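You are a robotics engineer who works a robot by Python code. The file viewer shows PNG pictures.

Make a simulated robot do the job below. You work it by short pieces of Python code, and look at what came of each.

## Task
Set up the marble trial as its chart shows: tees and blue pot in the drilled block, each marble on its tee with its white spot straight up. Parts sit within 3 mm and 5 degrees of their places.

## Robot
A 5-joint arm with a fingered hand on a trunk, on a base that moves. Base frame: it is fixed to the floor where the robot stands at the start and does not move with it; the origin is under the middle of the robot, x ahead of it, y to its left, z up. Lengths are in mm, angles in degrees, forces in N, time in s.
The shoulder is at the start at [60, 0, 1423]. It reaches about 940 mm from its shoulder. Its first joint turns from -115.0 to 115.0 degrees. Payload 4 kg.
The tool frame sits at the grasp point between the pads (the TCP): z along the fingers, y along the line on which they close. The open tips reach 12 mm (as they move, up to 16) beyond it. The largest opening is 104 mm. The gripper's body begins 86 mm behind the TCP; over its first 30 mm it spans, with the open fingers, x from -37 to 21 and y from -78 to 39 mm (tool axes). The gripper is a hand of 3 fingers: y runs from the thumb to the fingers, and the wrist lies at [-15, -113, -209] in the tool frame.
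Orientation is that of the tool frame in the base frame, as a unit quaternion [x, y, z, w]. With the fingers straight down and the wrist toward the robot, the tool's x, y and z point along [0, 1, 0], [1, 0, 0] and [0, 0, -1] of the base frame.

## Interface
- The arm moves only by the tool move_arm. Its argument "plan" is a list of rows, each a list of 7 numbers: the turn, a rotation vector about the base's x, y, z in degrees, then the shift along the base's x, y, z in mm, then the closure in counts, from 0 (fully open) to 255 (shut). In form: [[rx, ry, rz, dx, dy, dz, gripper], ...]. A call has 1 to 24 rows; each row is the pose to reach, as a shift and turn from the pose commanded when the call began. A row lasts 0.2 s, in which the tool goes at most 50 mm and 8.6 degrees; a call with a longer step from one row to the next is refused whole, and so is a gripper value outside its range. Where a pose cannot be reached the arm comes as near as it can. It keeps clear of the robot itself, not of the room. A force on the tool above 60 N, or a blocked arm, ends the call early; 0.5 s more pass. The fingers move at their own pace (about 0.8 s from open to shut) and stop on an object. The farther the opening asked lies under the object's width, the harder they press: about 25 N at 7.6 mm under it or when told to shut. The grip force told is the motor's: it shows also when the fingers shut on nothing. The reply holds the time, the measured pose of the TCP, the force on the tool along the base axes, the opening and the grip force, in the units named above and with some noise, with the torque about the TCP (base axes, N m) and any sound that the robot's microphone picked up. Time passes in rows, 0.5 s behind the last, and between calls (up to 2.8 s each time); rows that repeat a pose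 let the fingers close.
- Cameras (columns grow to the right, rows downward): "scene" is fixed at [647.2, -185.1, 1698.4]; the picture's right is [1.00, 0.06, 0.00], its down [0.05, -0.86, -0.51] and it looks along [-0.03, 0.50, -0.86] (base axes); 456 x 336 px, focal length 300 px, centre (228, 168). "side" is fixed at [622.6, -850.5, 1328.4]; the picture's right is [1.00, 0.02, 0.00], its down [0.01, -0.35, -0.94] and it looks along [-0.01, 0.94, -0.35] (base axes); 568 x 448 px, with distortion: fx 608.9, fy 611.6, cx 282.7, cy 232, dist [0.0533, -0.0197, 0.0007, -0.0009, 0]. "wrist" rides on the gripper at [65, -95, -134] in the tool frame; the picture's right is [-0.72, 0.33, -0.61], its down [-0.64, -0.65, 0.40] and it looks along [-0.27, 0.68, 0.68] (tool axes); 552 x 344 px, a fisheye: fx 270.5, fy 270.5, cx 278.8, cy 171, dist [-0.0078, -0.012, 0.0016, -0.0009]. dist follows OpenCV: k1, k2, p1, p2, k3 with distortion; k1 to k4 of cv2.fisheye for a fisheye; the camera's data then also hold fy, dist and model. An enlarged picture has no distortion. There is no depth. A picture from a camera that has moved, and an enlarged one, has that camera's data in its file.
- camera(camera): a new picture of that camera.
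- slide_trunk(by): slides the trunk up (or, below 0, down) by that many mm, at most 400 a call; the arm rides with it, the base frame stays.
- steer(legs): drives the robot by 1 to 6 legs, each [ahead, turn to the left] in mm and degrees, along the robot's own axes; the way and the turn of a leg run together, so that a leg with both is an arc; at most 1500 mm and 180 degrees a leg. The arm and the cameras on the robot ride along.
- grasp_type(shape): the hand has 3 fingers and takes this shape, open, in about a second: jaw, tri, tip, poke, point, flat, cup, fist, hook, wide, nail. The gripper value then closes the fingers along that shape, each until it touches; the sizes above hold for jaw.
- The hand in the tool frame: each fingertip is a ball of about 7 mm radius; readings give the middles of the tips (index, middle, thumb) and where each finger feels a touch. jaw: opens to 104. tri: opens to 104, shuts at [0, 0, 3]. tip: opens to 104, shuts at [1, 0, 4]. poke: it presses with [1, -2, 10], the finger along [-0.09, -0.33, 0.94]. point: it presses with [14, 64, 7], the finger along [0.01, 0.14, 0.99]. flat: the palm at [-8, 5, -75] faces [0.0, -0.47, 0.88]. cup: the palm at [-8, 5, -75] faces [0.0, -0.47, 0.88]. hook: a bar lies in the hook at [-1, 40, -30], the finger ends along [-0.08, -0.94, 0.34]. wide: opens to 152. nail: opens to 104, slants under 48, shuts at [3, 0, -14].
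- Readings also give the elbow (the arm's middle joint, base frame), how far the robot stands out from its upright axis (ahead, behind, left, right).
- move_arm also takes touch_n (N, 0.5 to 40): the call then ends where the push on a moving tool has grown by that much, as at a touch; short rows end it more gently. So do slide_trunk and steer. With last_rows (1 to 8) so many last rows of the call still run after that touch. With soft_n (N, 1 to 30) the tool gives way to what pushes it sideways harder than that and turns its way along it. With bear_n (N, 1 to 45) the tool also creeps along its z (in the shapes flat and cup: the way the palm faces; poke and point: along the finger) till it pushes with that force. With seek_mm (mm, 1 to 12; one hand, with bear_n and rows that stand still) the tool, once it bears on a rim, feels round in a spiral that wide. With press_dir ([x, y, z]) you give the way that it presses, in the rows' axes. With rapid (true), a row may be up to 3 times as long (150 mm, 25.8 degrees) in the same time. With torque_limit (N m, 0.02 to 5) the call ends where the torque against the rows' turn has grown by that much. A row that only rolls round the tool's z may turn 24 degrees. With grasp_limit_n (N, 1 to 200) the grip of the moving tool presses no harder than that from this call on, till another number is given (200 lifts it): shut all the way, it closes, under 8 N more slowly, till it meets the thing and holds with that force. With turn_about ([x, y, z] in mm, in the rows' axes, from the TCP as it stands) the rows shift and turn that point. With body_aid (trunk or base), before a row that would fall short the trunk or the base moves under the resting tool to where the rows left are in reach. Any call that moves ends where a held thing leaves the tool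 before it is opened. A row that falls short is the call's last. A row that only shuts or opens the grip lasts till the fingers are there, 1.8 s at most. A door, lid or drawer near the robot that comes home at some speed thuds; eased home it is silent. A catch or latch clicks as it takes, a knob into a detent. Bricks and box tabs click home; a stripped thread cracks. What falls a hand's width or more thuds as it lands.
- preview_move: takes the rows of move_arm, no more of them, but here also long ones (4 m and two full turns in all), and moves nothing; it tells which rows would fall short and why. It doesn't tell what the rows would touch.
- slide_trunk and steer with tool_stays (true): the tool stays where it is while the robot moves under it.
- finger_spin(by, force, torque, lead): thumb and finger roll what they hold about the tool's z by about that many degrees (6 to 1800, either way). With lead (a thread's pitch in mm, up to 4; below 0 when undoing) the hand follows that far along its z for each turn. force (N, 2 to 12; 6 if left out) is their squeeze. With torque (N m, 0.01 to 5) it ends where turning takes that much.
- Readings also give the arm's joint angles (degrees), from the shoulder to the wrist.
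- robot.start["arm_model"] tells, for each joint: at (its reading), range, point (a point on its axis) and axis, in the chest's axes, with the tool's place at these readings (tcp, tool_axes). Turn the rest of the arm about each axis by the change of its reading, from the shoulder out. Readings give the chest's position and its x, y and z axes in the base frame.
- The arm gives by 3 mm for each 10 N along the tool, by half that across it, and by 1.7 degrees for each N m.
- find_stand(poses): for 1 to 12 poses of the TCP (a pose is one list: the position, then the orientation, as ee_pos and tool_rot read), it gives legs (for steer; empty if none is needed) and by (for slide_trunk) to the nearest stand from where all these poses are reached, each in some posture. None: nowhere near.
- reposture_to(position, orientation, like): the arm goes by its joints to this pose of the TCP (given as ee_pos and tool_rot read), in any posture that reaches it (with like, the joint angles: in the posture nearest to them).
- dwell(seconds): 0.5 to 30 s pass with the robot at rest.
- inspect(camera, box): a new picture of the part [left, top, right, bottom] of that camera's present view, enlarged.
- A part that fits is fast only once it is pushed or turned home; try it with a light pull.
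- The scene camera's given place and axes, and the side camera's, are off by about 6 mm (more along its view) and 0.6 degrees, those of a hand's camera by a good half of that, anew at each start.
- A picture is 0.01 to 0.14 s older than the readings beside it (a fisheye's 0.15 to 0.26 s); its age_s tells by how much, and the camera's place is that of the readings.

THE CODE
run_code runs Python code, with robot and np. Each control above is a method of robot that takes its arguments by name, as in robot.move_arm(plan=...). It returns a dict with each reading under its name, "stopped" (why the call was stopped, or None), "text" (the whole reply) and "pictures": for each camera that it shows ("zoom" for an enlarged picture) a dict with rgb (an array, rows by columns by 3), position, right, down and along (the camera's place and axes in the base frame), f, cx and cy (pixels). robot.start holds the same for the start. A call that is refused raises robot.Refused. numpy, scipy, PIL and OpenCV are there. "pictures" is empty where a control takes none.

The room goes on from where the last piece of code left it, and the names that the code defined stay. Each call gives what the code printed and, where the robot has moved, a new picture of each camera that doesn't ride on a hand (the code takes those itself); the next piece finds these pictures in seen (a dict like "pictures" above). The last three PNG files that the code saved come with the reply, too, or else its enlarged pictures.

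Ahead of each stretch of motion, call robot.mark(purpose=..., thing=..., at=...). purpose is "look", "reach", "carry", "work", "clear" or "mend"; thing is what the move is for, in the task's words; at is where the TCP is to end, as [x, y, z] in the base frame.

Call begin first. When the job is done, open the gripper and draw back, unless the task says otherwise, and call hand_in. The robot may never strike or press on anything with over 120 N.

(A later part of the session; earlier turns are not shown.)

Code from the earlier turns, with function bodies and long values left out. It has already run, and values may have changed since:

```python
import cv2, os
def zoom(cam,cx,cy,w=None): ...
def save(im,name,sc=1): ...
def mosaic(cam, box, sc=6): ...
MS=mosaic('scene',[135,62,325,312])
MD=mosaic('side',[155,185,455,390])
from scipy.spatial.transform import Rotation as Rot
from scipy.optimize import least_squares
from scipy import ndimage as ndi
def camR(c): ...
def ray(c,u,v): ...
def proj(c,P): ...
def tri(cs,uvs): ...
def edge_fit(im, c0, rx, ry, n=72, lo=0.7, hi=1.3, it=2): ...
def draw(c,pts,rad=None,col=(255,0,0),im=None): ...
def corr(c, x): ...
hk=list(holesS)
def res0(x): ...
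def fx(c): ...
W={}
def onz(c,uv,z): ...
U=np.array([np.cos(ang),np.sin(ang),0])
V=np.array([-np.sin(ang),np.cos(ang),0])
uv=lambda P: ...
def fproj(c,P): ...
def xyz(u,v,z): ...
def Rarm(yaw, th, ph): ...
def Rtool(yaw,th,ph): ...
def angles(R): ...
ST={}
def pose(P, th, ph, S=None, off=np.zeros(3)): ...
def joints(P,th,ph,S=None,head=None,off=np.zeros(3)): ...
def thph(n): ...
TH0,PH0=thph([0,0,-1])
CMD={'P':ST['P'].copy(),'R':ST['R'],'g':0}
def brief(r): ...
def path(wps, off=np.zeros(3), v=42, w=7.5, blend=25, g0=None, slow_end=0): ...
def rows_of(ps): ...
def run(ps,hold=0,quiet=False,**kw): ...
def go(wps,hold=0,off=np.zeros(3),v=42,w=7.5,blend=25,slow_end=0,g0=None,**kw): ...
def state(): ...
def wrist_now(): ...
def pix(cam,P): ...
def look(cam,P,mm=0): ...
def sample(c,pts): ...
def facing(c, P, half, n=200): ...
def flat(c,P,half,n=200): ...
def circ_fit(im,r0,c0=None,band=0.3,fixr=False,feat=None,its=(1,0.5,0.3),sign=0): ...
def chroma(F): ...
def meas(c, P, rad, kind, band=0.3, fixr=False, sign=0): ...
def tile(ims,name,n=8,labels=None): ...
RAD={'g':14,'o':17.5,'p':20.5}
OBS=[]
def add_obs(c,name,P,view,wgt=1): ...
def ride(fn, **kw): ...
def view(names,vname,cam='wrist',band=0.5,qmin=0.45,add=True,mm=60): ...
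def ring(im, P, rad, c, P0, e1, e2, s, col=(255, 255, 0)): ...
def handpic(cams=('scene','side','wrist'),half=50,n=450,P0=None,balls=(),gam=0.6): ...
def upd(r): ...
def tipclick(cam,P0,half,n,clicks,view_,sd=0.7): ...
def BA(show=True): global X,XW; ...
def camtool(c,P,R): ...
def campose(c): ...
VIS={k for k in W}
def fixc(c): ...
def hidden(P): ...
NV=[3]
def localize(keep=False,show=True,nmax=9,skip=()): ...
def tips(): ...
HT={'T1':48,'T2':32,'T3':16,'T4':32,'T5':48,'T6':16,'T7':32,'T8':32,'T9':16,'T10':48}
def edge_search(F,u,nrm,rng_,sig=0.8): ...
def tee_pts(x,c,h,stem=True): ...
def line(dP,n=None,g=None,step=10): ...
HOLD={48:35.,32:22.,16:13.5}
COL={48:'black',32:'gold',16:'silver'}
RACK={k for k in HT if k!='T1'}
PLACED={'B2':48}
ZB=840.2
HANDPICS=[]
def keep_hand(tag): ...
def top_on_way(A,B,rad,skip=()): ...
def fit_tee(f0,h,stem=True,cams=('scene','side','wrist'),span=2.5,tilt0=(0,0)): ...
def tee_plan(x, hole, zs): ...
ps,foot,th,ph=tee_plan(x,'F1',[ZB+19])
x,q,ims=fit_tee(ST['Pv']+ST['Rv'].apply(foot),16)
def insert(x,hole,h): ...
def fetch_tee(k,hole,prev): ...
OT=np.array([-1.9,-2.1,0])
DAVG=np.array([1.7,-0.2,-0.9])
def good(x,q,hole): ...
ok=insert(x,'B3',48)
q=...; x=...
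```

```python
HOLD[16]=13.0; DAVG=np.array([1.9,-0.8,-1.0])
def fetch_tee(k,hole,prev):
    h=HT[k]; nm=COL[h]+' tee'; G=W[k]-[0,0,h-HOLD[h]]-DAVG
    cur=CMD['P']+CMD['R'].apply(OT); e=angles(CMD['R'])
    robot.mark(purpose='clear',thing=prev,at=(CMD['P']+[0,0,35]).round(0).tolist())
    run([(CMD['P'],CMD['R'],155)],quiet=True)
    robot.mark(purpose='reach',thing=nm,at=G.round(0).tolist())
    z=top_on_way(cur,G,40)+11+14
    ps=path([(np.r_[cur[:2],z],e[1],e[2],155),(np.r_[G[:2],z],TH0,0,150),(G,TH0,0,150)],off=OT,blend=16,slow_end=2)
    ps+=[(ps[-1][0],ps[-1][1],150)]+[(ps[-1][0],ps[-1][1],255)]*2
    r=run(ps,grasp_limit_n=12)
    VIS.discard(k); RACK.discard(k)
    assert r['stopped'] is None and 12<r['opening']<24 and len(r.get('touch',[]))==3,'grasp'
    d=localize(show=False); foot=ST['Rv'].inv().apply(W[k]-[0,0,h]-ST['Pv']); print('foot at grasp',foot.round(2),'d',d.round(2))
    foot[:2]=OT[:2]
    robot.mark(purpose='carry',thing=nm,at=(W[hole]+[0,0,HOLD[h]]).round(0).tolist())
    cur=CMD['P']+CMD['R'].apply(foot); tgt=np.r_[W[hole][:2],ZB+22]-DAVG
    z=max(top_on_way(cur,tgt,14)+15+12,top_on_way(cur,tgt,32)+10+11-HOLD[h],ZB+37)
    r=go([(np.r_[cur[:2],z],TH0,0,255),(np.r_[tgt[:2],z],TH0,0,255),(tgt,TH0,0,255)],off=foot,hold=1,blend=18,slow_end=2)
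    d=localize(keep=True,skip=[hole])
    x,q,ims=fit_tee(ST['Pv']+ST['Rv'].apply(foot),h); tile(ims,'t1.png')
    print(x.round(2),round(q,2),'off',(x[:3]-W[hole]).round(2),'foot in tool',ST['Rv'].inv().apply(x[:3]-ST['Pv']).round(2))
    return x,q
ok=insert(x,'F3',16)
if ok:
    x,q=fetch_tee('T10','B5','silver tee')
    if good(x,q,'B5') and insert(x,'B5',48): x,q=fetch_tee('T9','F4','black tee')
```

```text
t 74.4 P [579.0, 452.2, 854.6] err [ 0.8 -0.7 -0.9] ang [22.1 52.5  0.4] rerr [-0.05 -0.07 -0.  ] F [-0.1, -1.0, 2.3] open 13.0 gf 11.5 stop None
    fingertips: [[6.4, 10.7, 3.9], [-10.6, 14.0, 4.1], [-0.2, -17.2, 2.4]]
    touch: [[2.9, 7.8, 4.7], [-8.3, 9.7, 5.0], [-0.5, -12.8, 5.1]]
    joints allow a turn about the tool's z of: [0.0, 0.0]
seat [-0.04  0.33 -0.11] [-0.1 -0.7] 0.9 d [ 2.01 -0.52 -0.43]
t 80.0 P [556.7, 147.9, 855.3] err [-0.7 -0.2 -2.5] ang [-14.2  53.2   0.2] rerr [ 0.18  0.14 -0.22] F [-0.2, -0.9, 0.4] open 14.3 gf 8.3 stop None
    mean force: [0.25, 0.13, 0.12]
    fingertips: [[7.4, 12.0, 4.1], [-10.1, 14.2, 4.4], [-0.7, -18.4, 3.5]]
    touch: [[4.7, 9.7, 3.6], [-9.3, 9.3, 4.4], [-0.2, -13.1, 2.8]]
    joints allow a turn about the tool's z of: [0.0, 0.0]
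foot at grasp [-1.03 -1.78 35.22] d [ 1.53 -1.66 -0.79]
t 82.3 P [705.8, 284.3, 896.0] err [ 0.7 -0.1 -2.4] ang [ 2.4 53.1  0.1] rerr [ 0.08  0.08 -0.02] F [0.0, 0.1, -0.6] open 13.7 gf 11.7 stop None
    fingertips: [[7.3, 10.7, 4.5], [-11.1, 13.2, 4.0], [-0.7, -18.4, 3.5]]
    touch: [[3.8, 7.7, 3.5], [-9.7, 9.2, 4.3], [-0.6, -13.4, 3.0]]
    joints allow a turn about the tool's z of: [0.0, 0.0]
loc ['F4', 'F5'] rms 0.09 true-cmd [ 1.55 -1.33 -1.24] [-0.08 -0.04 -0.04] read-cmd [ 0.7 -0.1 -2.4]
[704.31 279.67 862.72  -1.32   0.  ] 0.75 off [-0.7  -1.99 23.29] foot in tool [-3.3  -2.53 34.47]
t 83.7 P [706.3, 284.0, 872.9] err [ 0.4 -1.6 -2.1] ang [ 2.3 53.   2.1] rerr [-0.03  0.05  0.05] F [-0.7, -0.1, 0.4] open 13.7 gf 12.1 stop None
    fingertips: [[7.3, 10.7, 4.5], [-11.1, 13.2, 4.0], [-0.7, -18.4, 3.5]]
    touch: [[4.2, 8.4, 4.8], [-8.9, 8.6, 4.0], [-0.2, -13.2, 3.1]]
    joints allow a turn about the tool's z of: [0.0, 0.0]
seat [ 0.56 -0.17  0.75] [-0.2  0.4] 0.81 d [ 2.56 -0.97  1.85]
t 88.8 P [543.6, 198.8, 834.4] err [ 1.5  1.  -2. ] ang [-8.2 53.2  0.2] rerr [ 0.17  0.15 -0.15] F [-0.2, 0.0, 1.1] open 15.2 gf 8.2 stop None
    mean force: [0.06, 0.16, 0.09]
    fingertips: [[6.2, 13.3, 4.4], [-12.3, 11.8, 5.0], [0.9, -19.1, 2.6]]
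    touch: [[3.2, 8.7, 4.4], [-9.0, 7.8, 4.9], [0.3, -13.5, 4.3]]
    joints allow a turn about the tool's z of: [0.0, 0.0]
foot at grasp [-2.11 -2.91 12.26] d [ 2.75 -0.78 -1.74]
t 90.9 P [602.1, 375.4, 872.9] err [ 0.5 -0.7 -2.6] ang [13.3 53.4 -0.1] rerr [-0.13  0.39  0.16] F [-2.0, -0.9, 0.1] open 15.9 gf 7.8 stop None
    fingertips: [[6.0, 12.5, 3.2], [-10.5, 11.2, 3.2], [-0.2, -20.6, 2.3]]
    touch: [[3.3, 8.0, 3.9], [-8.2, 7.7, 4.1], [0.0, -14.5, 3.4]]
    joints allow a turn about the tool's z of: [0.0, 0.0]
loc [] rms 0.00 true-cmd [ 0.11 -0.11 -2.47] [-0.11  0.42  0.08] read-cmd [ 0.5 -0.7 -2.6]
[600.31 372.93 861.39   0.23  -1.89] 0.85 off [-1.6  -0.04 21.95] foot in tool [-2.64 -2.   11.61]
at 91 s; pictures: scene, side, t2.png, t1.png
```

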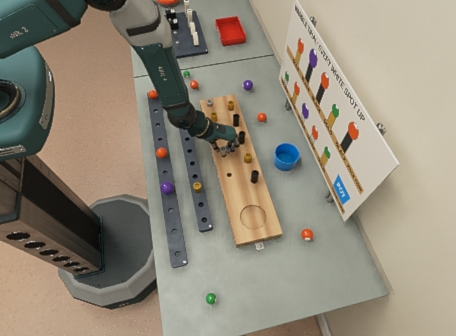

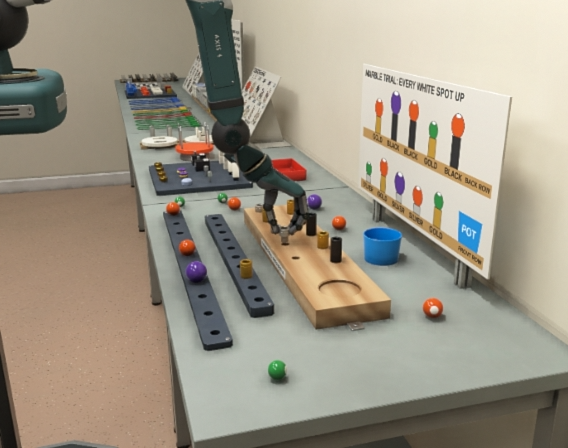

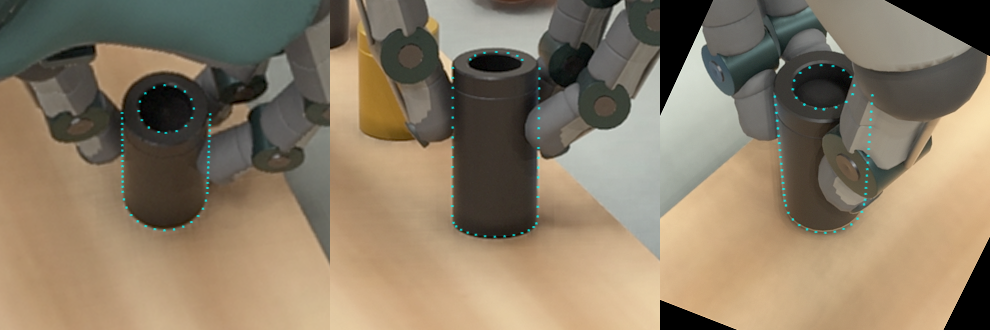

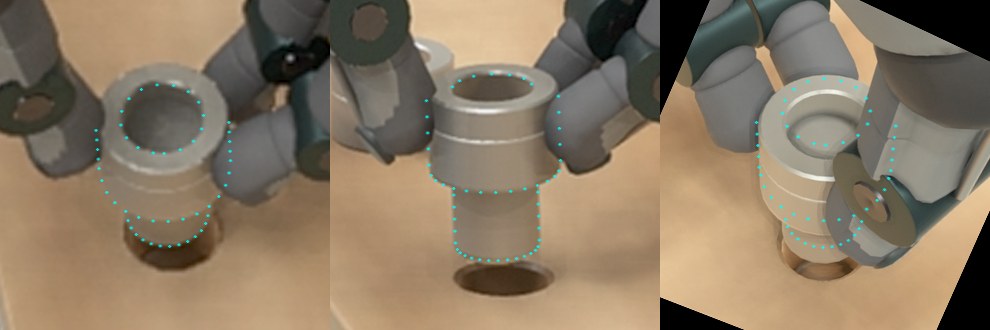

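```python
x,q,ims=fit_tee(x[:3],16,cams=('scene','side'),span=1.0); print(x.round(2),q,(x[:3]-W['F4']).round(2))
def add_tee_marks():
    ims=[];lb=[]
    for k,h in PLACED.items():
        n='T'+k
        if n in W: continue
        P=np.r_[W[k][:2],ZB+h]; c=look('scene',P,40)
        Q,r_,q_,im=meas(c,P,7.6,'hole',band=0.2); ims.append(im); lb.append(f'{n} {r_:.2f} {q_:.2f}')
        if q_>0.55 and np.linalg.norm(Q-P)<1.2 and 7.3<r_<8.1: W[n]=Q; VIS.add(n); add_obs(c,n,Q,'scene'); print(n,(Q-P).round(2),end='; ')
    print(); return ims,lb
_=add_tee_marks()
d=localize(keep=True,skip=['F4'])
x,q,ims=fit_tee(x[:3],16,span=1.0); print(x.round(2),q,(x[:3]-W['F4']).round(2))
if good(x,q,'F4') and insert(x,'F4',16): x,q=fetch_tee('T8','F5','silver tee')
```

```text
[600.27 373.23 861.09  -0.12  -1.45] 0.8476190476190476 [-1.64  0.27 21.66]
TB2 [-0.33 -0.04  0.  ]; TB1 [0.08 0.37 0.  ]; TF2 [0.12 0.33 0.  ]; TF1 [ 0.33 -0.21  0.  ]; TB3 [-0.36  0.3   0.  ]; TB4 [ 0.34 -0.24  0.  ]; 
loc ['TF2', 'TB3', 'TB2'] rms 0.04 true-cmd [ 2.16 -0.55 -0.83] [-0.1   0.29  0.  ] read-cmd [ 0.5 -0.7 -2.6]
[600.26 373.11 861.27   0.86  -1.06] 0.821656050955414 [-1.65  0.14 21.84]
t 92.3 P [606.7, 375.7, 852.6] err [ 3.2 -0.5 -0.7] ang [13.3 54.3 -1. ] rerr [-0.    0.07  0.05] F [-0.5, -0.5, 1.7] open 15.4 gf 8.6 stop None
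    fingertips: [[5.6, 11.6, 4.0], [-10.7, 12.0, 4.4], [-0.1, -19.1, 3.0]]
    touch: [[4.1, 8.3, 3.8], [-8.6, 8.2, 4.1], [-0.1, -12.9, 4.1]]
    joints allow a turn about the tool's z of: [0.0, 0.0]
seat [ 0.04  0.26 -0.48] [-0.6  0.4] 0.87 d [ 1.92 -0.42 -0.75]
t 96.9 P [527.6, 248.6, 842.8] err [ 0.9  0.3 -1.7] ang [-1.6 53.3 -0. ] rerr [0.   0.32 0.06] F [0.3, -0.5, -0.7] open 18.1 gf 8.5 stop None
    mean force: [0.0, -0.07, 0.1]
    fingertips: [[5.4, 15.2, 3.9], [-11.3, 14.7, 3.6], [-0.1, -17.7, 2.8]]
    touch: [[4.2, 11.2, 3.5], [-8.3, 9.8, 4.0], [0.1, -12.2, 3.5]]
    joints allow a turn about the tool's z of: [0.0, 0.0]
foot at grasp [-0.78 -1.35 22.33] d [ 1.22 -1.9  -0.68]
t 98.9 P [625.7, 300.3, 882.7] err [ 1.  -0.7 -2.8] ang [ 4.3 53.1 -0.1] rerr [-0.09  0.08 -0.11] F [-0.4, 0.3, -0.8] open 18.0 gf 7.9 stop None
    fingertips: [[6.6, 14.8, 3.4], [-11.3, 14.7, 3.6], [-0.1, -17.7, 2.8]]
    touch: [[4.4, 10.9, 3.7], [-7.8, 10.3, 3.6], [-1.2, -12.5, 3.3]]
    joints allow a turn about the tool's z of: [0.0, 0.0]
loc ['TB3', 'TB4'] rms 0.04 true-cmd [ 2.   -1.44 -0.78] [-0.05 -0.09 -0.13] read-cmd [ 1.  -0.7 -2.8]
[625.12 298.88 862.72   0.94   1.56] 0.92 off [ 0.43  0.7  23.28] foot in tool [-0.58 -1.69 22.03]
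at 99 s; pictures: scene, side, t2.png, t1.png
```

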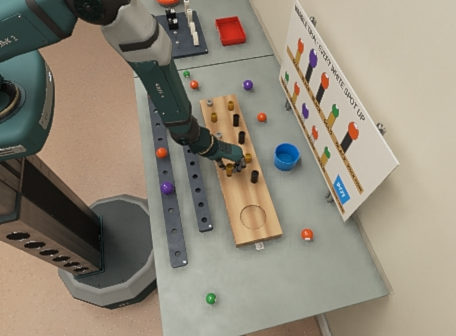

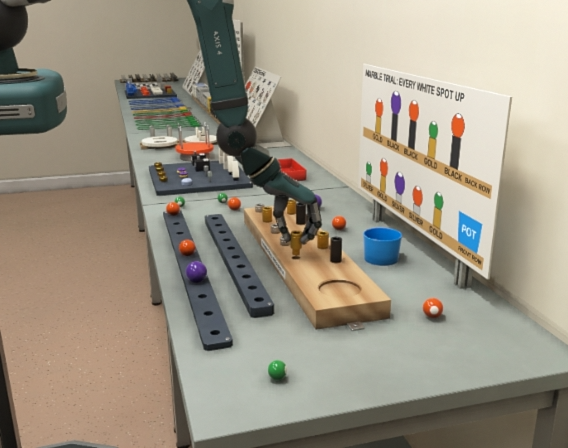

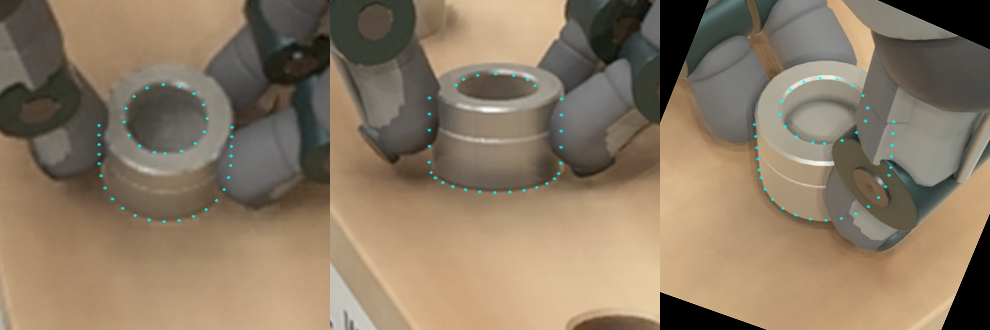

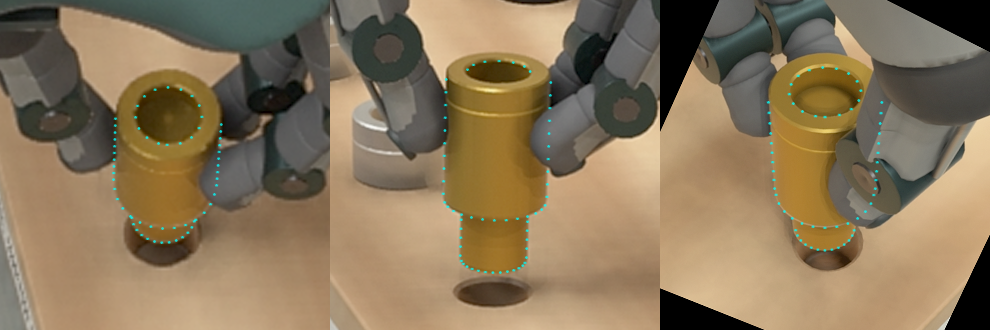

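```python
ok=insert(x,'F5',32)
BA()
a,b=fx(MS),fx(MD)
Pp=tri([a,b],[(912,547),(1365,294)])[0]; Pr=tri([a,b],[(709,930),(1105,617)])[0]; print(uv(Pp),uv(Pr))
def circle3d(cs,P,r,angs=None,rg=(2,1.2,0.7),fixz=False,fixr=False,arc=None):
    # fit a level circle to edges in the (corrected) cameras cs; arc: per camera (from,to) angles, 0 = nearest to the camera
    x=np.r_[P,r].astype(float); x0=x.copy(); Fs=[cv2.GaussianBlur(c['rgb'].astype(np.float32),(0,0),0.8) for c in cs]
    As=[]
    for i,c in enumerate(cs):
        d=c['position']-P; a0=np.arctan2(d[1],d[0]); lo,hi=(-180,175) if arc is None else arc[i]; As.append(a0+np.radians(np.linspace(lo,hi,60)))
    pts=lambda x,A:x[:3]+x[3]*np.stack([np.cos(A),np.sin(A),0*A],-1)
    for g_ in rg:
        data=[]
        for c,F,A in zip(cs,Fs,As):
            u=proj(c,pts(x,A)); t=proj(c,pts(x,A+0.01))-u; t/=np.linalg.norm(t,axis=1,keepdims=True); nr=np.stack([t[:,1],-t[:,0]],-1)
            k=c['f']/((P-c['position'])@c['along']); o,g=edge_search(F,u,nr,np.full(len(u),g_*k)); data.append((u+nr*o[:,None],nr,np.clip(g*k/25,0,1)/k))
        s=least_squares(lambda x:np.concatenate([((proj(c,pts(x,A))-tg)*nr).sum(1)*wg for c,A,(tg,nr,wg) in zip(cs,As,data)]+[(x-x0)*[.02,.02,50 if fixz else .02,50 if fixr else .02]]),x,loss='soft_l1',f_scale=0.2); x=s.x
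    ims=[]
    for c,A in zip(cs,As):
        im,e1,e2,sc_=facing(c,x[:3],r*1.5,450); im=np.ascontiguousarray(im)
        for p in pts(x,A): ring(im,p,0.15,c,x[:3],e1,e2,sc_,(255,255,0))
        ims.append(im)
    return x,ims
ZB=W['F3'][2]+0.75; ZT=np.mean([W[k][2]-RAD[k[0]] for k in('g1','g2','g3','o2','o3','o5','p1')]); print(ZB,ZT)
xr,i1=circle3d([a,b],Pp,40); print('rim',xr)
xb,i2=circle3d([a,b],np.r_[xr[:2],ZT+0.3],36,arc=[(-70,70),(-80,80)],fixz=True); print('bottom',xb)
xc,i3=circle3d([a,b],np.r_[Pr[:2],ZB],38.5,fixz=True); print('recess',xc)
xd,i4=circle3d([a,b],np.r_[xc[:2],ZB-8],37,arc=[(120,240),(110,250)],fixr=True); print('recess floor',xd)
tile(i1+i2+i3+i4,'t1.png',4)
```

```text
t 100.4 P [624.3, 300.2, 860.5] err [ 0.6 -0.5 -1.5] ang [ 4.6 51.8 -1.5] rerr [ 0.07  0.33 -0.08] F [0.2, 0.7, 0.6] open 17.2 gf 8.8 stop None
    fingertips: [[6.6, 14.8, 3.4], [-11.3, 14.7, 3.6], [-0.1, -17.7, 2.8]]
    touch: [[3.8, 9.9, 3.0], [-7.5, 10.1, 4.1], [-1.2, -12.1, 3.1]]
    joints allow a turn about the tool's z of: [0.0, 0.0]
seat [ 0.31  0.07 -0.02] [ 0.3 -0.7] 0.87 d [ 2.33 -1.44  0.28]
X [ 1.75  7.1  -6.13  0.21  0.05 -0.03  0.65 -1.66 -1.41 -0.02  0.35  0.3 ] XW [-3.52  5.    0.12  0.04  0.21  0.03] cost 45.4 131
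view {'w1': [-1.04, -0.63, -1.0, 0.25, -0.22, 0.05], 'w10': [0.1, 0.1, 0.39, 0.03, -0.04, -0.04], 'w11': [0.22, -0.14, -0.01, -0.04, -0.01, -0.01], 'w12': [0.1, -1.2, 0.3, -0.14, -0.02, -0.01], 'w13': [0.39, 0.23, 0.37, 0.0, -0.09, 0.04], 'w14': [0.15, 0.76, 0.23, 0.06, -0.05, 0.08], 'w2': [0.7, -0.37, -0.46, -0.15, 0.05, -0.1], 'w3': [-2.29, 0.01, -0.12, 0.02, 0.13, 0.1], 'w4': [-0.04, 0.45, -0.04, 0.09, 0.11, -0.02], 'w5': [-0.43, -0.56, 0.1, -0.03, 0.01, -0.04], 'w6': [0.26, -0.08, -0.03, -0.08, 0.08, -0.07], 'w7': [0.6, 0.44, -0.61, -0.04, 0.01, 0.04], 'w9': [0.37, 0.24, -0.17, -0.02, -0.01, 0.0]}
F3 [578.02 447.89 839.12] sd [0.41 0.42 0.47]
rms 0.1 [(None, 'w3', np.float64(0.8)), (None, 'w3', np.float64(1.8)), (None, 'w3', np.float64(0.9)), (None, 'w3', np.float64(1.3))]
[885.82076958 130.14937078 860.67612622] [719.22178342 -51.75803691 839.21719123]
839.8685250268088 802.7454767542974
rim [811.18081101 380.49908302 860.48164169  39.8098162 ]
bottom [810.41593721 381.30762554 803.0429581   37.00333722]
recess [703.60181169 157.4783477  839.86731592  38.52433742]
recess floor [704.2558364  160.20713351 832.78403874  37.00047367]
at 100 s; pictures: scene, side, t2.png, t1.png
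```

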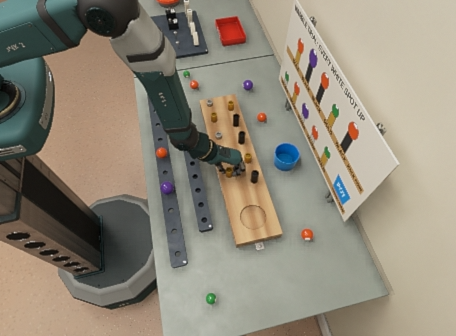

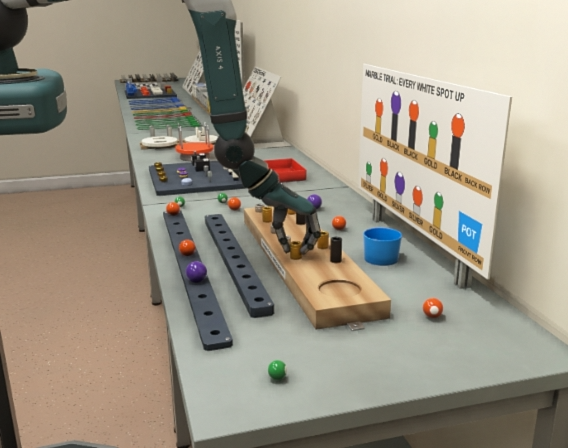

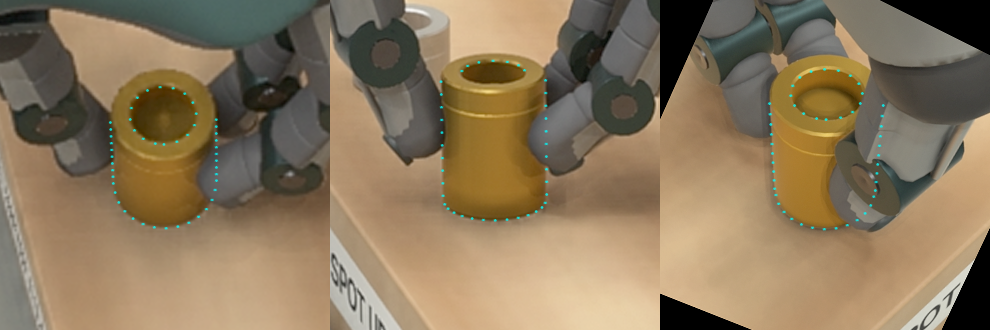

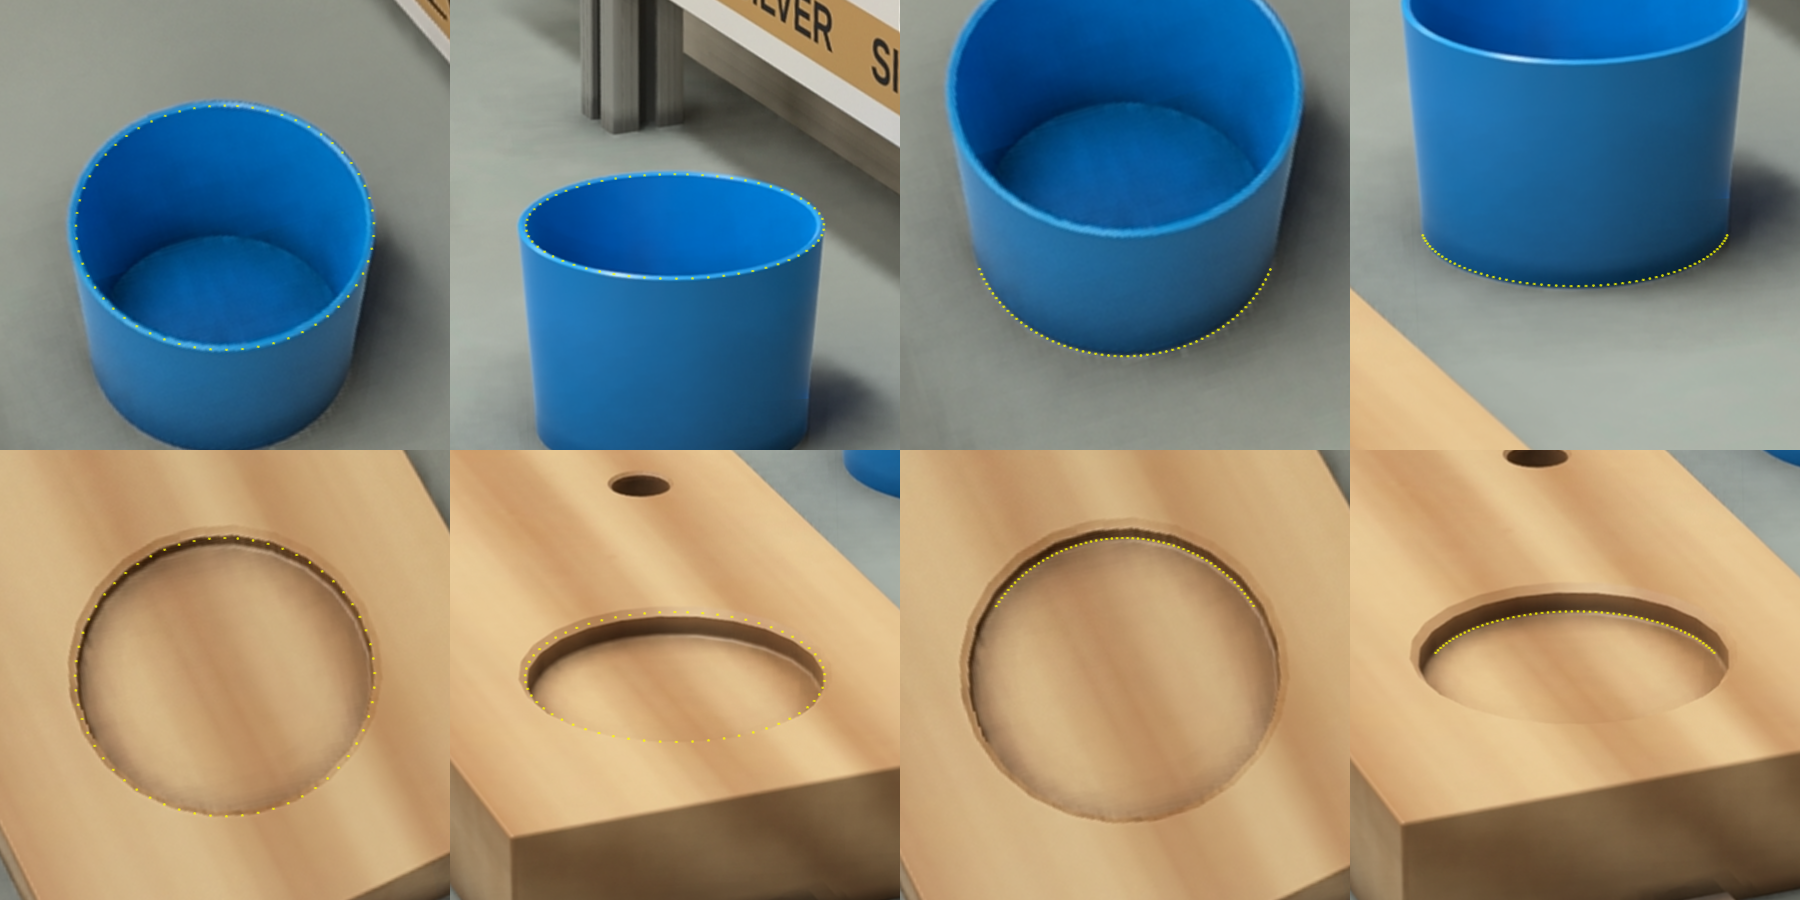

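```python
xc,i3=circle3d([a,b],np.r_[xc[:2]+[0.2,0.8],ZB],40.6,fixz=True,rg=(1,0.7)); print('recess',xc,uv(xc[:3]))
xd,i4=circle3d([a,b],np.r_[xc[:2],ZB-8],38.5,arc=[(110,250),(110,250)],fixr=True,rg=(1.5,0.8)); print('recess floor',xd,uv(xd[:3]))
xe,i5=circle3d([a,b],np.r_[xc[:2],ZB-2],38.5,arc=[(80,280),(100,260)],rg=(1.2,0.8)); print('recess wall top',xe,uv(xe[:3]))
print('centre line',np.mean([uv(W[k])[0] for k in hk]),[uv(W[k]).round(1) for k in('F5','B5')])
for p,q_ in [((1089,403),(1577,20)),((863,105),(1219,12)),((1050,445),(1548,160))]:
    P,e=tri([a,b],[p,q_]); print('chart',uv(P).round(1),np.round(e,1))
c1=fixc(look('scene',xyz(975,170,1000),330)); c2=fixc(look('side',xyz(975,170,1000),330))
out=[]
for u_ in (965,975,985):
    t=np.linspace(0,1,500); G=xyz(u_,480,1190)+t[None,:,None]*(-V*620)+t[:,None,None]*np.array([0,0,-380])
    out.append((sample(c1,G).astype(int)+sample(c2,G))//2)
tile([o.astype(np.uint8) for o in out],'t2.png'); tile(i3+i4+i5,'t1.png',4)
```

```text
recess [703.86609437 159.19672    839.86871624  40.28268037] [719.84067569 -50.9948634  839.86871624]
recess floor [703.98078675 158.78090761 832.5339554   38.49955974] [719.83031551 -51.42607907 832.5339554 ]
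recess wall top [703.89039379 159.20727938 837.89513368  38.27293351] [719.8669898  -50.99177644 837.89513368]
centre line 718.8727346360122 [array([683.3, 105.9, 839.1]), array([755.4,  66.9, 839.1])]
chart [967.6 138.9 953.8] [0.4 0.4]
chart [963.  455.8 868.3] [0.4 0.4]
chart [968.4 155.9 895.2] [0.4 0.4]
at 100 s; pictures: t2.png, t1.png
```

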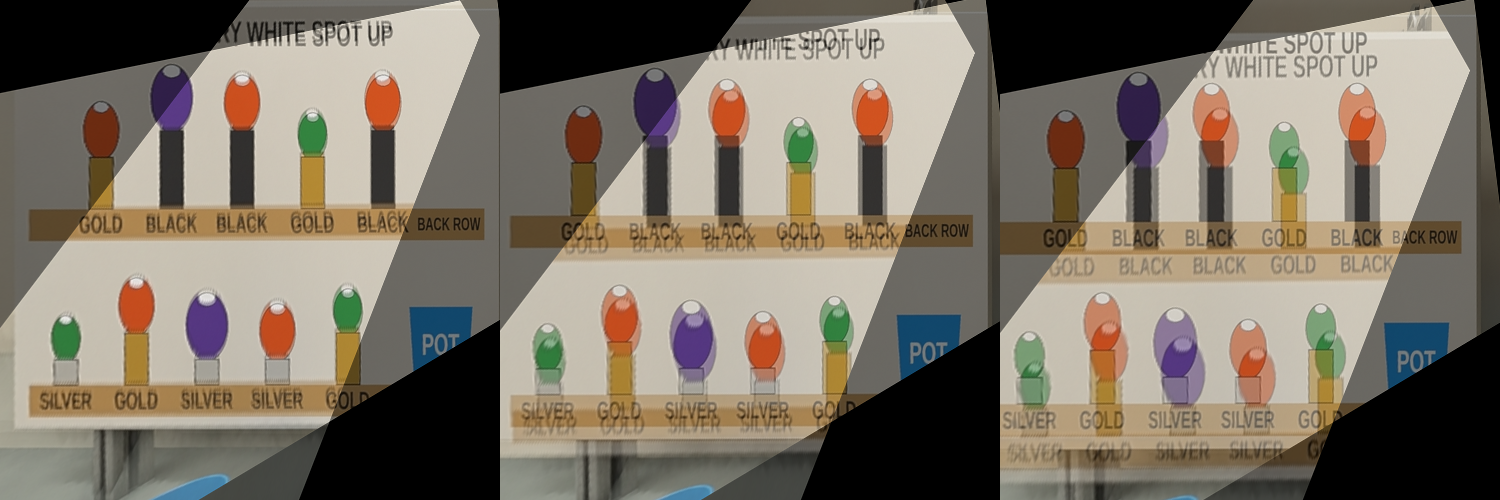

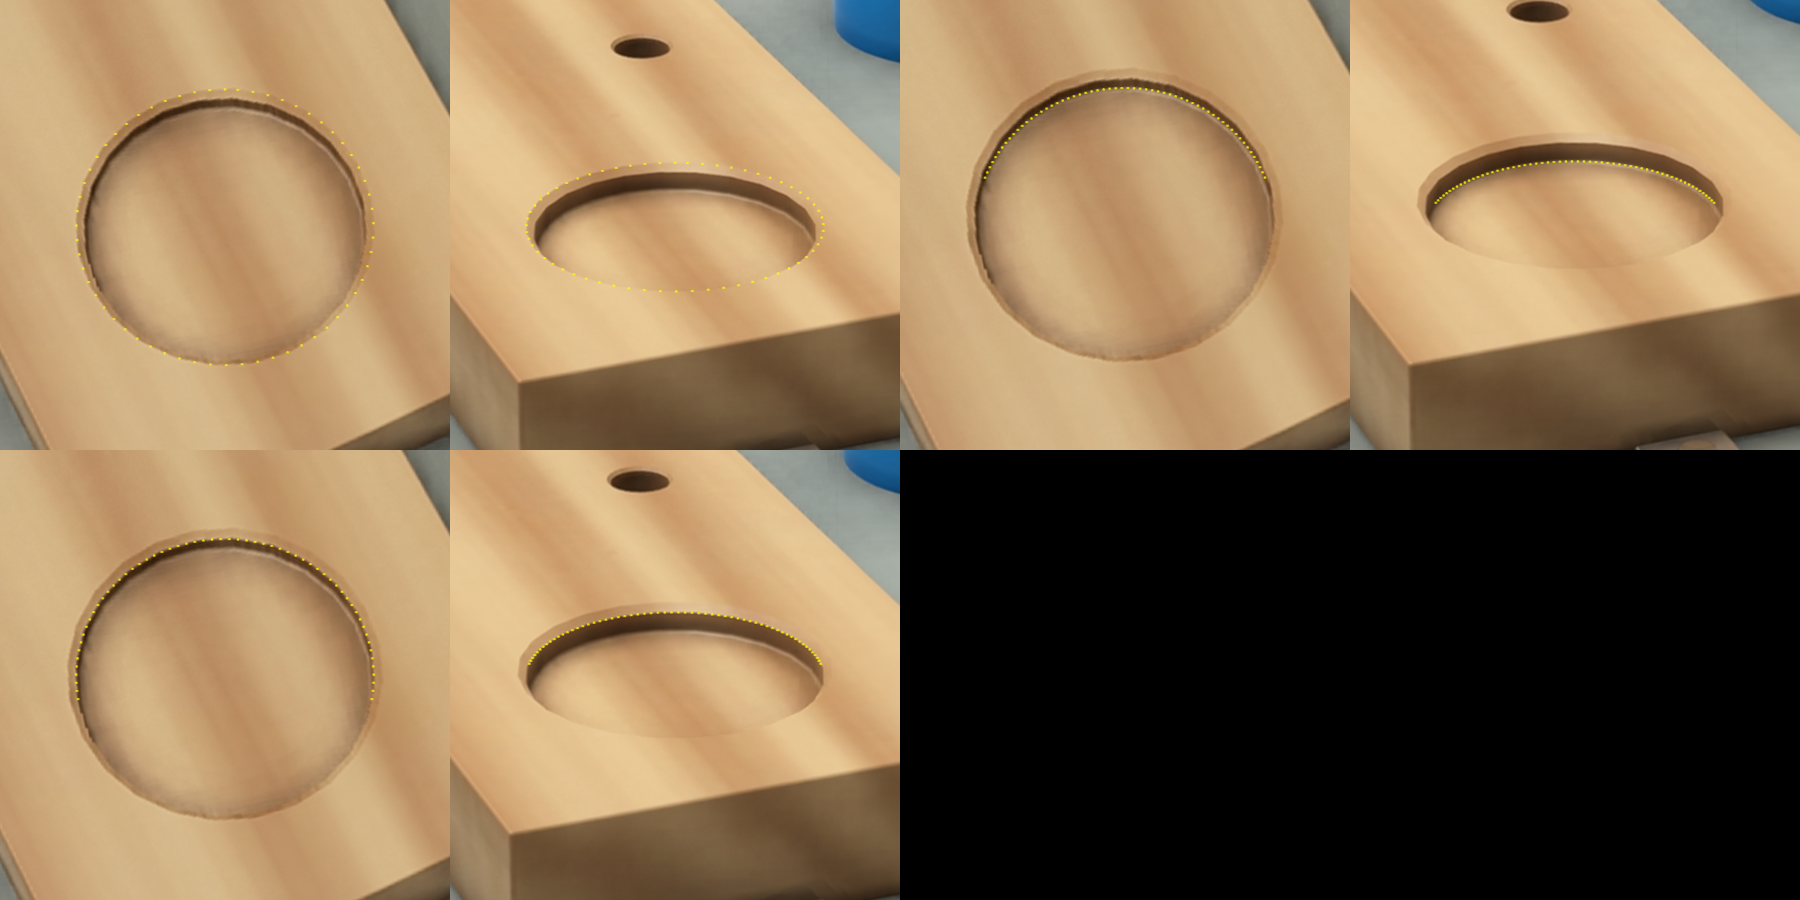

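```python
REC=np.array([703.9,159.1,832.5]); POT=np.r_[(xb[:2]*2+xr[:2])/3,ZT]
DAVG=np.array([1.2,-0.9,-1.0]); OP=np.array([-1.5,-1.0,0])
cur=CMD['P']+CMD['R'].apply(OP); e=angles(CMD['R'])
robot.mark(purpose='clear',thing='gold tee',at=(CMD['P']+[0,0,50]).round(0).tolist())
run([(CMD['P'],CMD['R'],155)],quiet=True)
G=POT+[0,0,48]-DAVG
robot.mark(purpose='reach',thing='blue pot',at=G.round(0).tolist())
ps=path([(np.r_[cur[:2],918],e[1],e[2],155),(np.r_[G[:2],915],TH0,0,20),(np.r_[G[:2],882],TH0,0,20)],off=OP,blend=18,slow_end=1)
print([p[3].round(0) for p in ps][-1])
r=run(ps,hold=1)
ims,lb=add_tee_marks()
d=localize(); keep_hand('open95')
tile(handpic(n=600,half=100),'t1.png')
```

```text
[ 8. 79. 60.  4.  0.]
t 104.0 P [811.5, 384.2, 880.4] err [ 1.3  0.6 -1.6] ang [ 9.9 53.1  0.3] rerr [ 0.14  0.17 -0.28] F [0.6, 0.5, 0.0] open 96.3 gf 0.1 stop None
    fingertips: [[6.0, 55.0, 4.1], [-12.1, 54.9, 4.1], [0.1, -56.0, 2.7]]
    joints allow a turn about the tool's z of: [0.0, 0.0]
TF3 [-0.15  0.26  0.  ]; TB5 [0.52 0.08 0.  ]; TF4 [ 0.32 -0.02  0.  ]; TF5 [-0.03 -0.06  0.  ]; 
loc ['o3', 'o5'] rms 0.03 true-cmd [ 1.32  0.46 -0.46] [ 0.1   0.09 -0.3 ] read-cmd [ 1.3  0.6 -1.6]
at 104 s; pictures: scene, side, t1.png
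```

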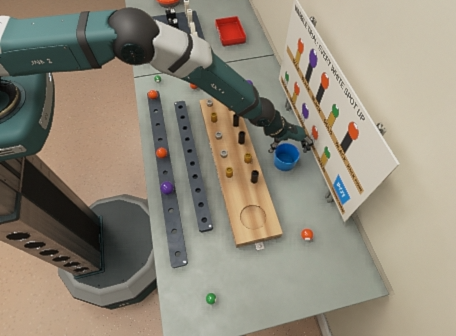

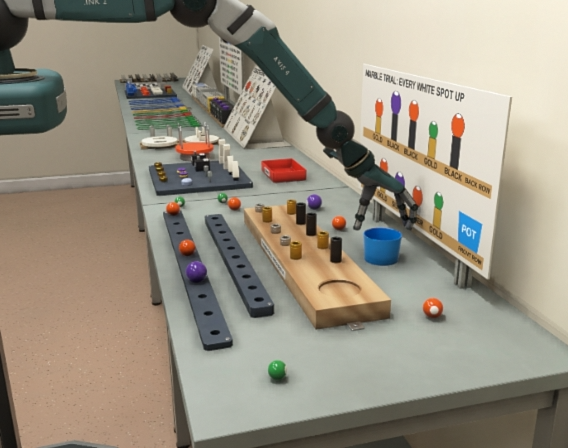

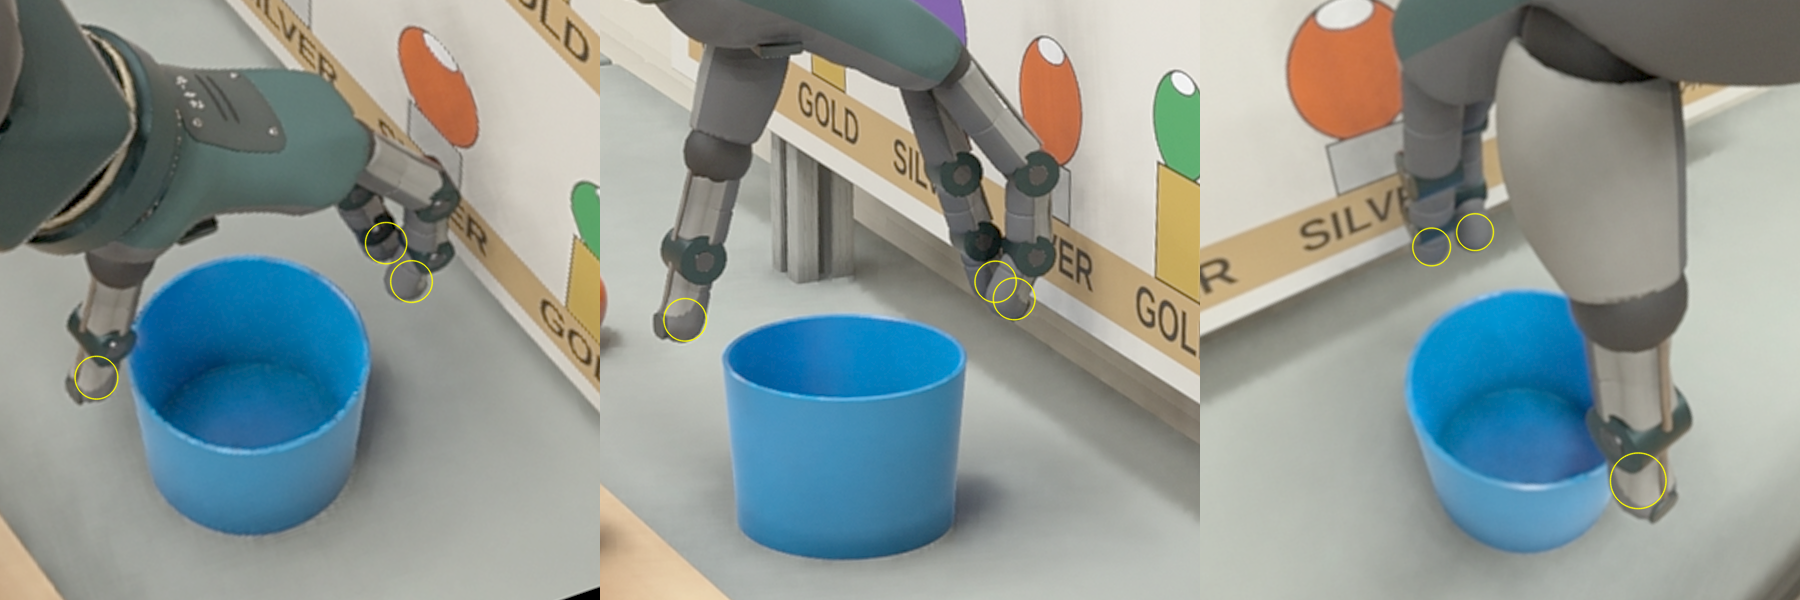

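```python
G=POT+[0,0,48]-d
ps=path([(G,TH0,0,20)],off=OP,slow_end=2); ps+=[(ps[-1][0],ps[-1][1],255)]*2
r=run(ps,grasp_limit_n=12)
assert r['stopped'] is None and 70<r['opening']<86 and len(r.get('touch',[]))==3
d=localize(); foot=ST['Rv'].inv().apply(POT-ST['Pv']); print(foot)
robot.mark(purpose='carry',thing='blue pot',at=(REC+[0,0,48]).round(0).tolist())
cur=CMD['P']+CMD['R'].apply(foot); tgt=np.r_[REC[:2],ZB+6]-DAVG
r=go([(np.r_[cur[:2],866]-U*6,TH0,0,255),(xyz(835,-20,866),TH0,0,255),(np.r_[tgt[:2],866],TH0,0,255),(tgt,TH0,0,255)],off=foot,hold=1,blend=35,slow_end=2)
d=localize()
F0=ST['Pv']+ST['Rv'].apply(foot)
def fit_pot(F0):
    cs=[fixc(look(cam,F0+[0,0,25],130)) for cam in('scene','side')]
    x1,i1=circle3d(cs,F0+[0,0,0.3],37,arc=[(-70,70),(-80,80)],fixr=True,rg=(2.5,1.5,0.7))
    x2,i2=circle3d(cs,F0+[0,0,57.7],39.8,fixr=True,rg=(2.5,1.5,0.7))
    tile(i1+i2,'t1.png',4); print('foot',x1[:3]-REC,'rim',x2[:3]-x1[:3]); return x1,x2
x1,x2=fit_pot(F0); print(F0-REC)
```

```text
t 106.5 P [810.9, 381.7, 848.5] err [ 0.8 -0.5 -2.7] ang [ 9.9 53.1  0.3] rerr [ 0.14  0.17 -0.17] F [0.0, 0.0, -0.1] open 75.4 gf 12.0 stop None
    mean force: [0.0, -0.07, 0.37]
    fingertips: [[6.8, 45.1, 5.2], [-11.4, 44.9, 4.1], [0.9, -42.8, 3.0]]
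    touch: [[4.3, 40.4, 1.6], [-9.4, 40.0, 4.0], [-0.8, -36.7, 2.5]]
    joints allow a turn about the tool's z of: [0.0, 0.0]
loc ['o5'] rms 0.03 true-cmd [ 1.49 -0.4  -1.76] [ 0.1   0.06 -0.1 ] read-cmd [ 0.8 -0.5 -2.7]
[-0.71675565 -0.98655714 46.69940348]
t 109.3 P [705.1, 159.8, 890.7] err [ 1.3 -0.7 -2.9] ang [-9.6 52.9  0.1] rerr [ 0.07 -0.09 -0.15] F [0.7, 0.4, -0.5] open 72.5 gf 12.3 stop None
    fingertips: [[6.1, 43.6, 4.2], [-11.4, 44.9, 4.1], [-1.5, -43.2, 3.6]]
    touch: [[4.7, 40.0, 3.6], [-10.5, 40.3, 4.9], [-2.1, -38.4, 3.1]]
    joints allow a turn about the tool's z of: [0.0, 0.0]
loc ['TB5'] rms 0.05 true-cmd [ 2.37 -0.86 -1.8 ] [ 0.06 -0.16 -0.17] read-cmd [ 1.3 -0.7 -2.9]
foot [ 1.41679503 -0.12178507 11.73915817] rim [ 0.12510711 -0.19954815 58.20865331]
[ 1.29435849  0.08994805 12.56983306]
at 109 s; pictures: scene, side, t1.png
```

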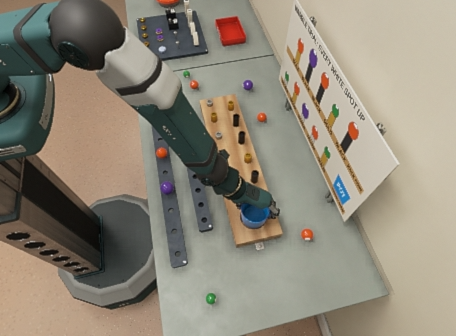

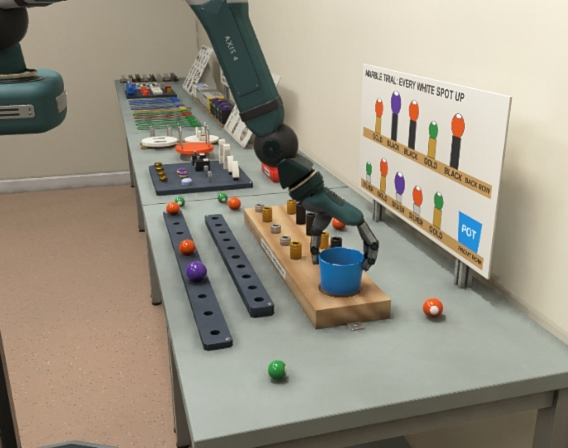

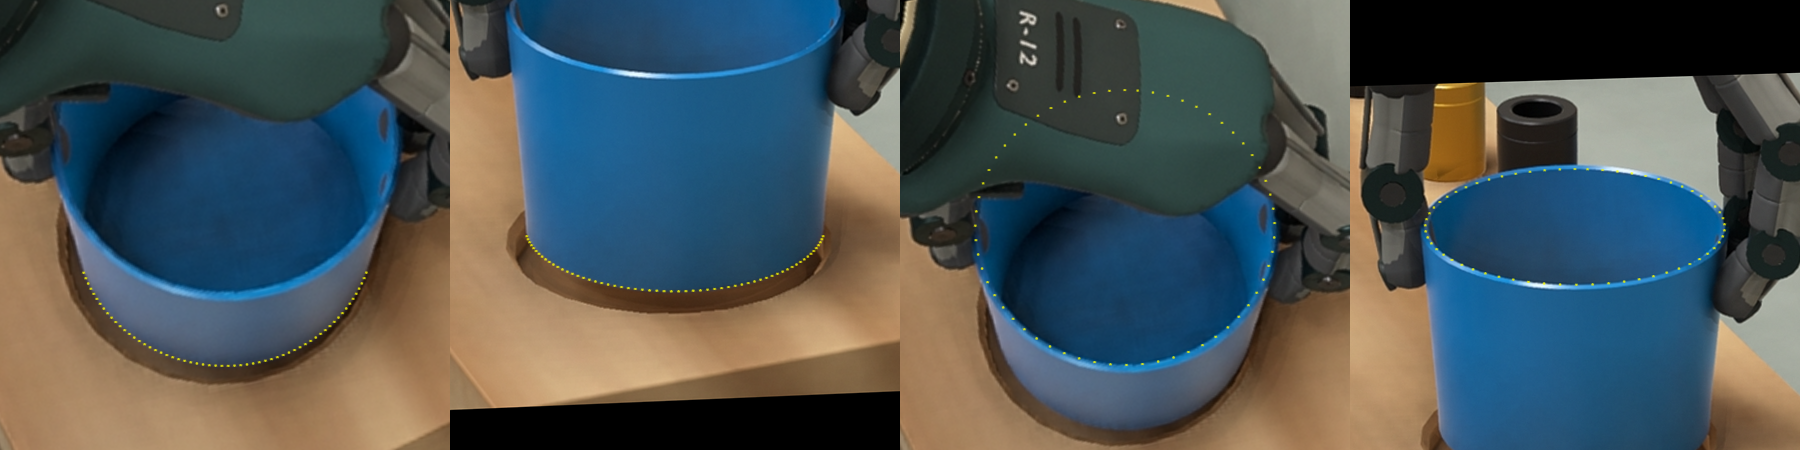

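```python
dP=REC-x1[:3]; ps=[]
for z in (-2,-6,-10,dP[2]-1.6):
    P=CMD['P']+np.r_[dP[:2]*0.8,z]; T,R,_=pose(P,TH0,0); ps.append((T,R,255,joints(P,TH0,0)))
r=run(ps,touch_n=6)
cs=[fixc(look(cam,REC+[0,0,35],130)) for cam in('scene','side')]
x2,i2=circle3d(cs,REC+[0,0,57.8],39.8,fixr=True,rg=(2,1.2,0.7)); print(x2[:3]-REC); tile(i2,'t1.png')
```

```text
t 110.6 P [703.4, 160.3, 878.6] err [ 0.7 -0.3 -1.6] ang [-9.6 52.9  0.1] rerr [ 0.07 -0.09 -0.14] F [-0.3, 0.0, -0.5] open 72.6 gf 12.0 stop None
    fingertips: [[5.8, 45.7, 3.9], [-11.4, 44.9, 4.1], [-1.5, -43.2, 3.6]]
    touch: [[5.1, 40.1, 4.4], [-11.2, 40.1, 4.0], [-1.3, -38.3, 1.8]]
    joints allow a turn about the tool's z of: [0.0, 0.0]
[ 0.4041142  -0.26856184 57.84920226]
at 111 s; pictures: scene, side, t1.png
```

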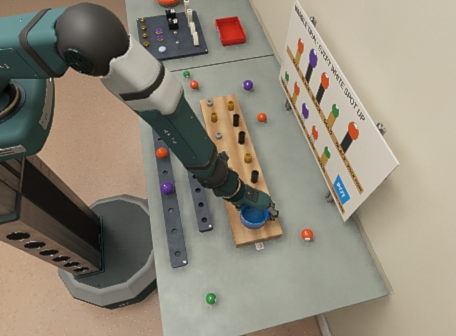

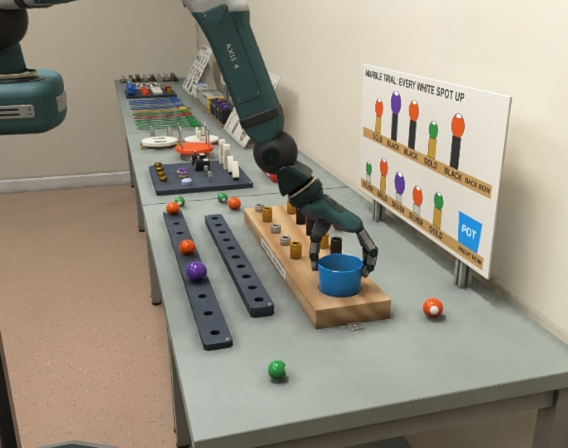

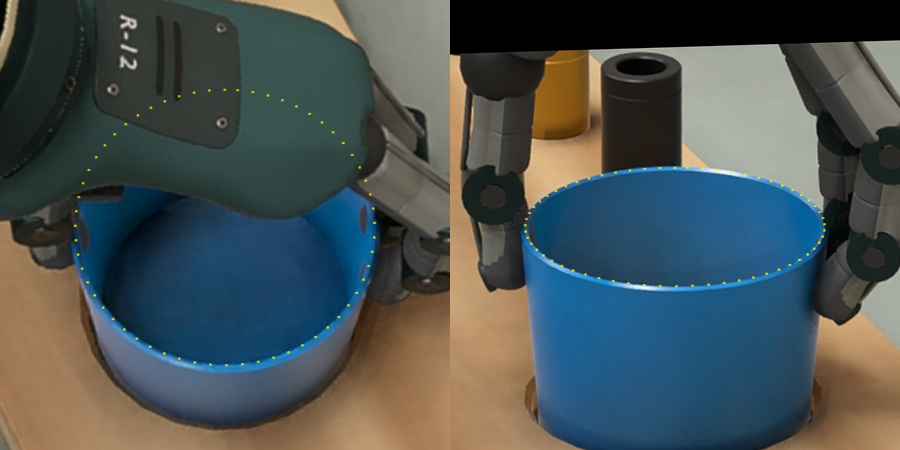

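```python
def tool_view(c,P,R,x0,n=700):
    # picture resampled on the tool plane x=x0, y to the right, z down, with a 20 mm grid
    ys=np.linspace(-150,90,n); zs=np.linspace(-220,20,n)
    G=P+R.apply(np.stack(np.broadcast_arrays(x0,ys[None,:],zs[:,None]),-1).reshape(-1,3)).reshape(n,n,3)
    im=np.ascontiguousarray((255*(sample(fixc(c),G)/255.)**0.6).astype(np.uint8))
    for y in range(-140,91,20):
        u=int((y+150)/240*(n-1)); cv2.line(im,(u,0),(u,n),(255,255,0) if y else (255,0,0),1); cv2.putText(im,str(y),(u+1,12),0,0.35,(0,0,255),1)
    for z in range(-220,21,20):
        u=int((z+220)/240*(n-1)); cv2.line(im,(0,u),(n,u),(255,255,0) if z else (255,0,0),1); cv2.putText(im,str(z),(1,u-2),0,0.35,(0,0,255),1)
    return im
ims=[tool_view(h[4][1],h[1],h[2],-5) for h in HANDPICS]
tile(ims,'t1.png')
save(np.hstack([cv2.resize(h[4][0]['rgb'],None,fx=2,fy=2,interpolation=cv2.INTER_CUBIC)[:660] for h in HANDPICS]),'t2.png')
for h in HANDPICS:
    for c in h[4]: v=h[2].inv().apply(c['position']-h[1]); print(h[0],v/np.linalg.norm(v),c['rgb'].shape)
```

```text
tee [-0.58800078 -0.26250619 -0.76507881] (336, 456, 3)
tee [-0.85697348 -0.40707985 -0.31604185] (447, 568, 3)
open95 [-0.52719736 -0.25587379 -0.81030336] (336, 456, 3)
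open95 [-0.89308177 -0.29651769 -0.3383522 ] (447, 568, 3)
at 111 s; pictures: t1.png, t2.png
```

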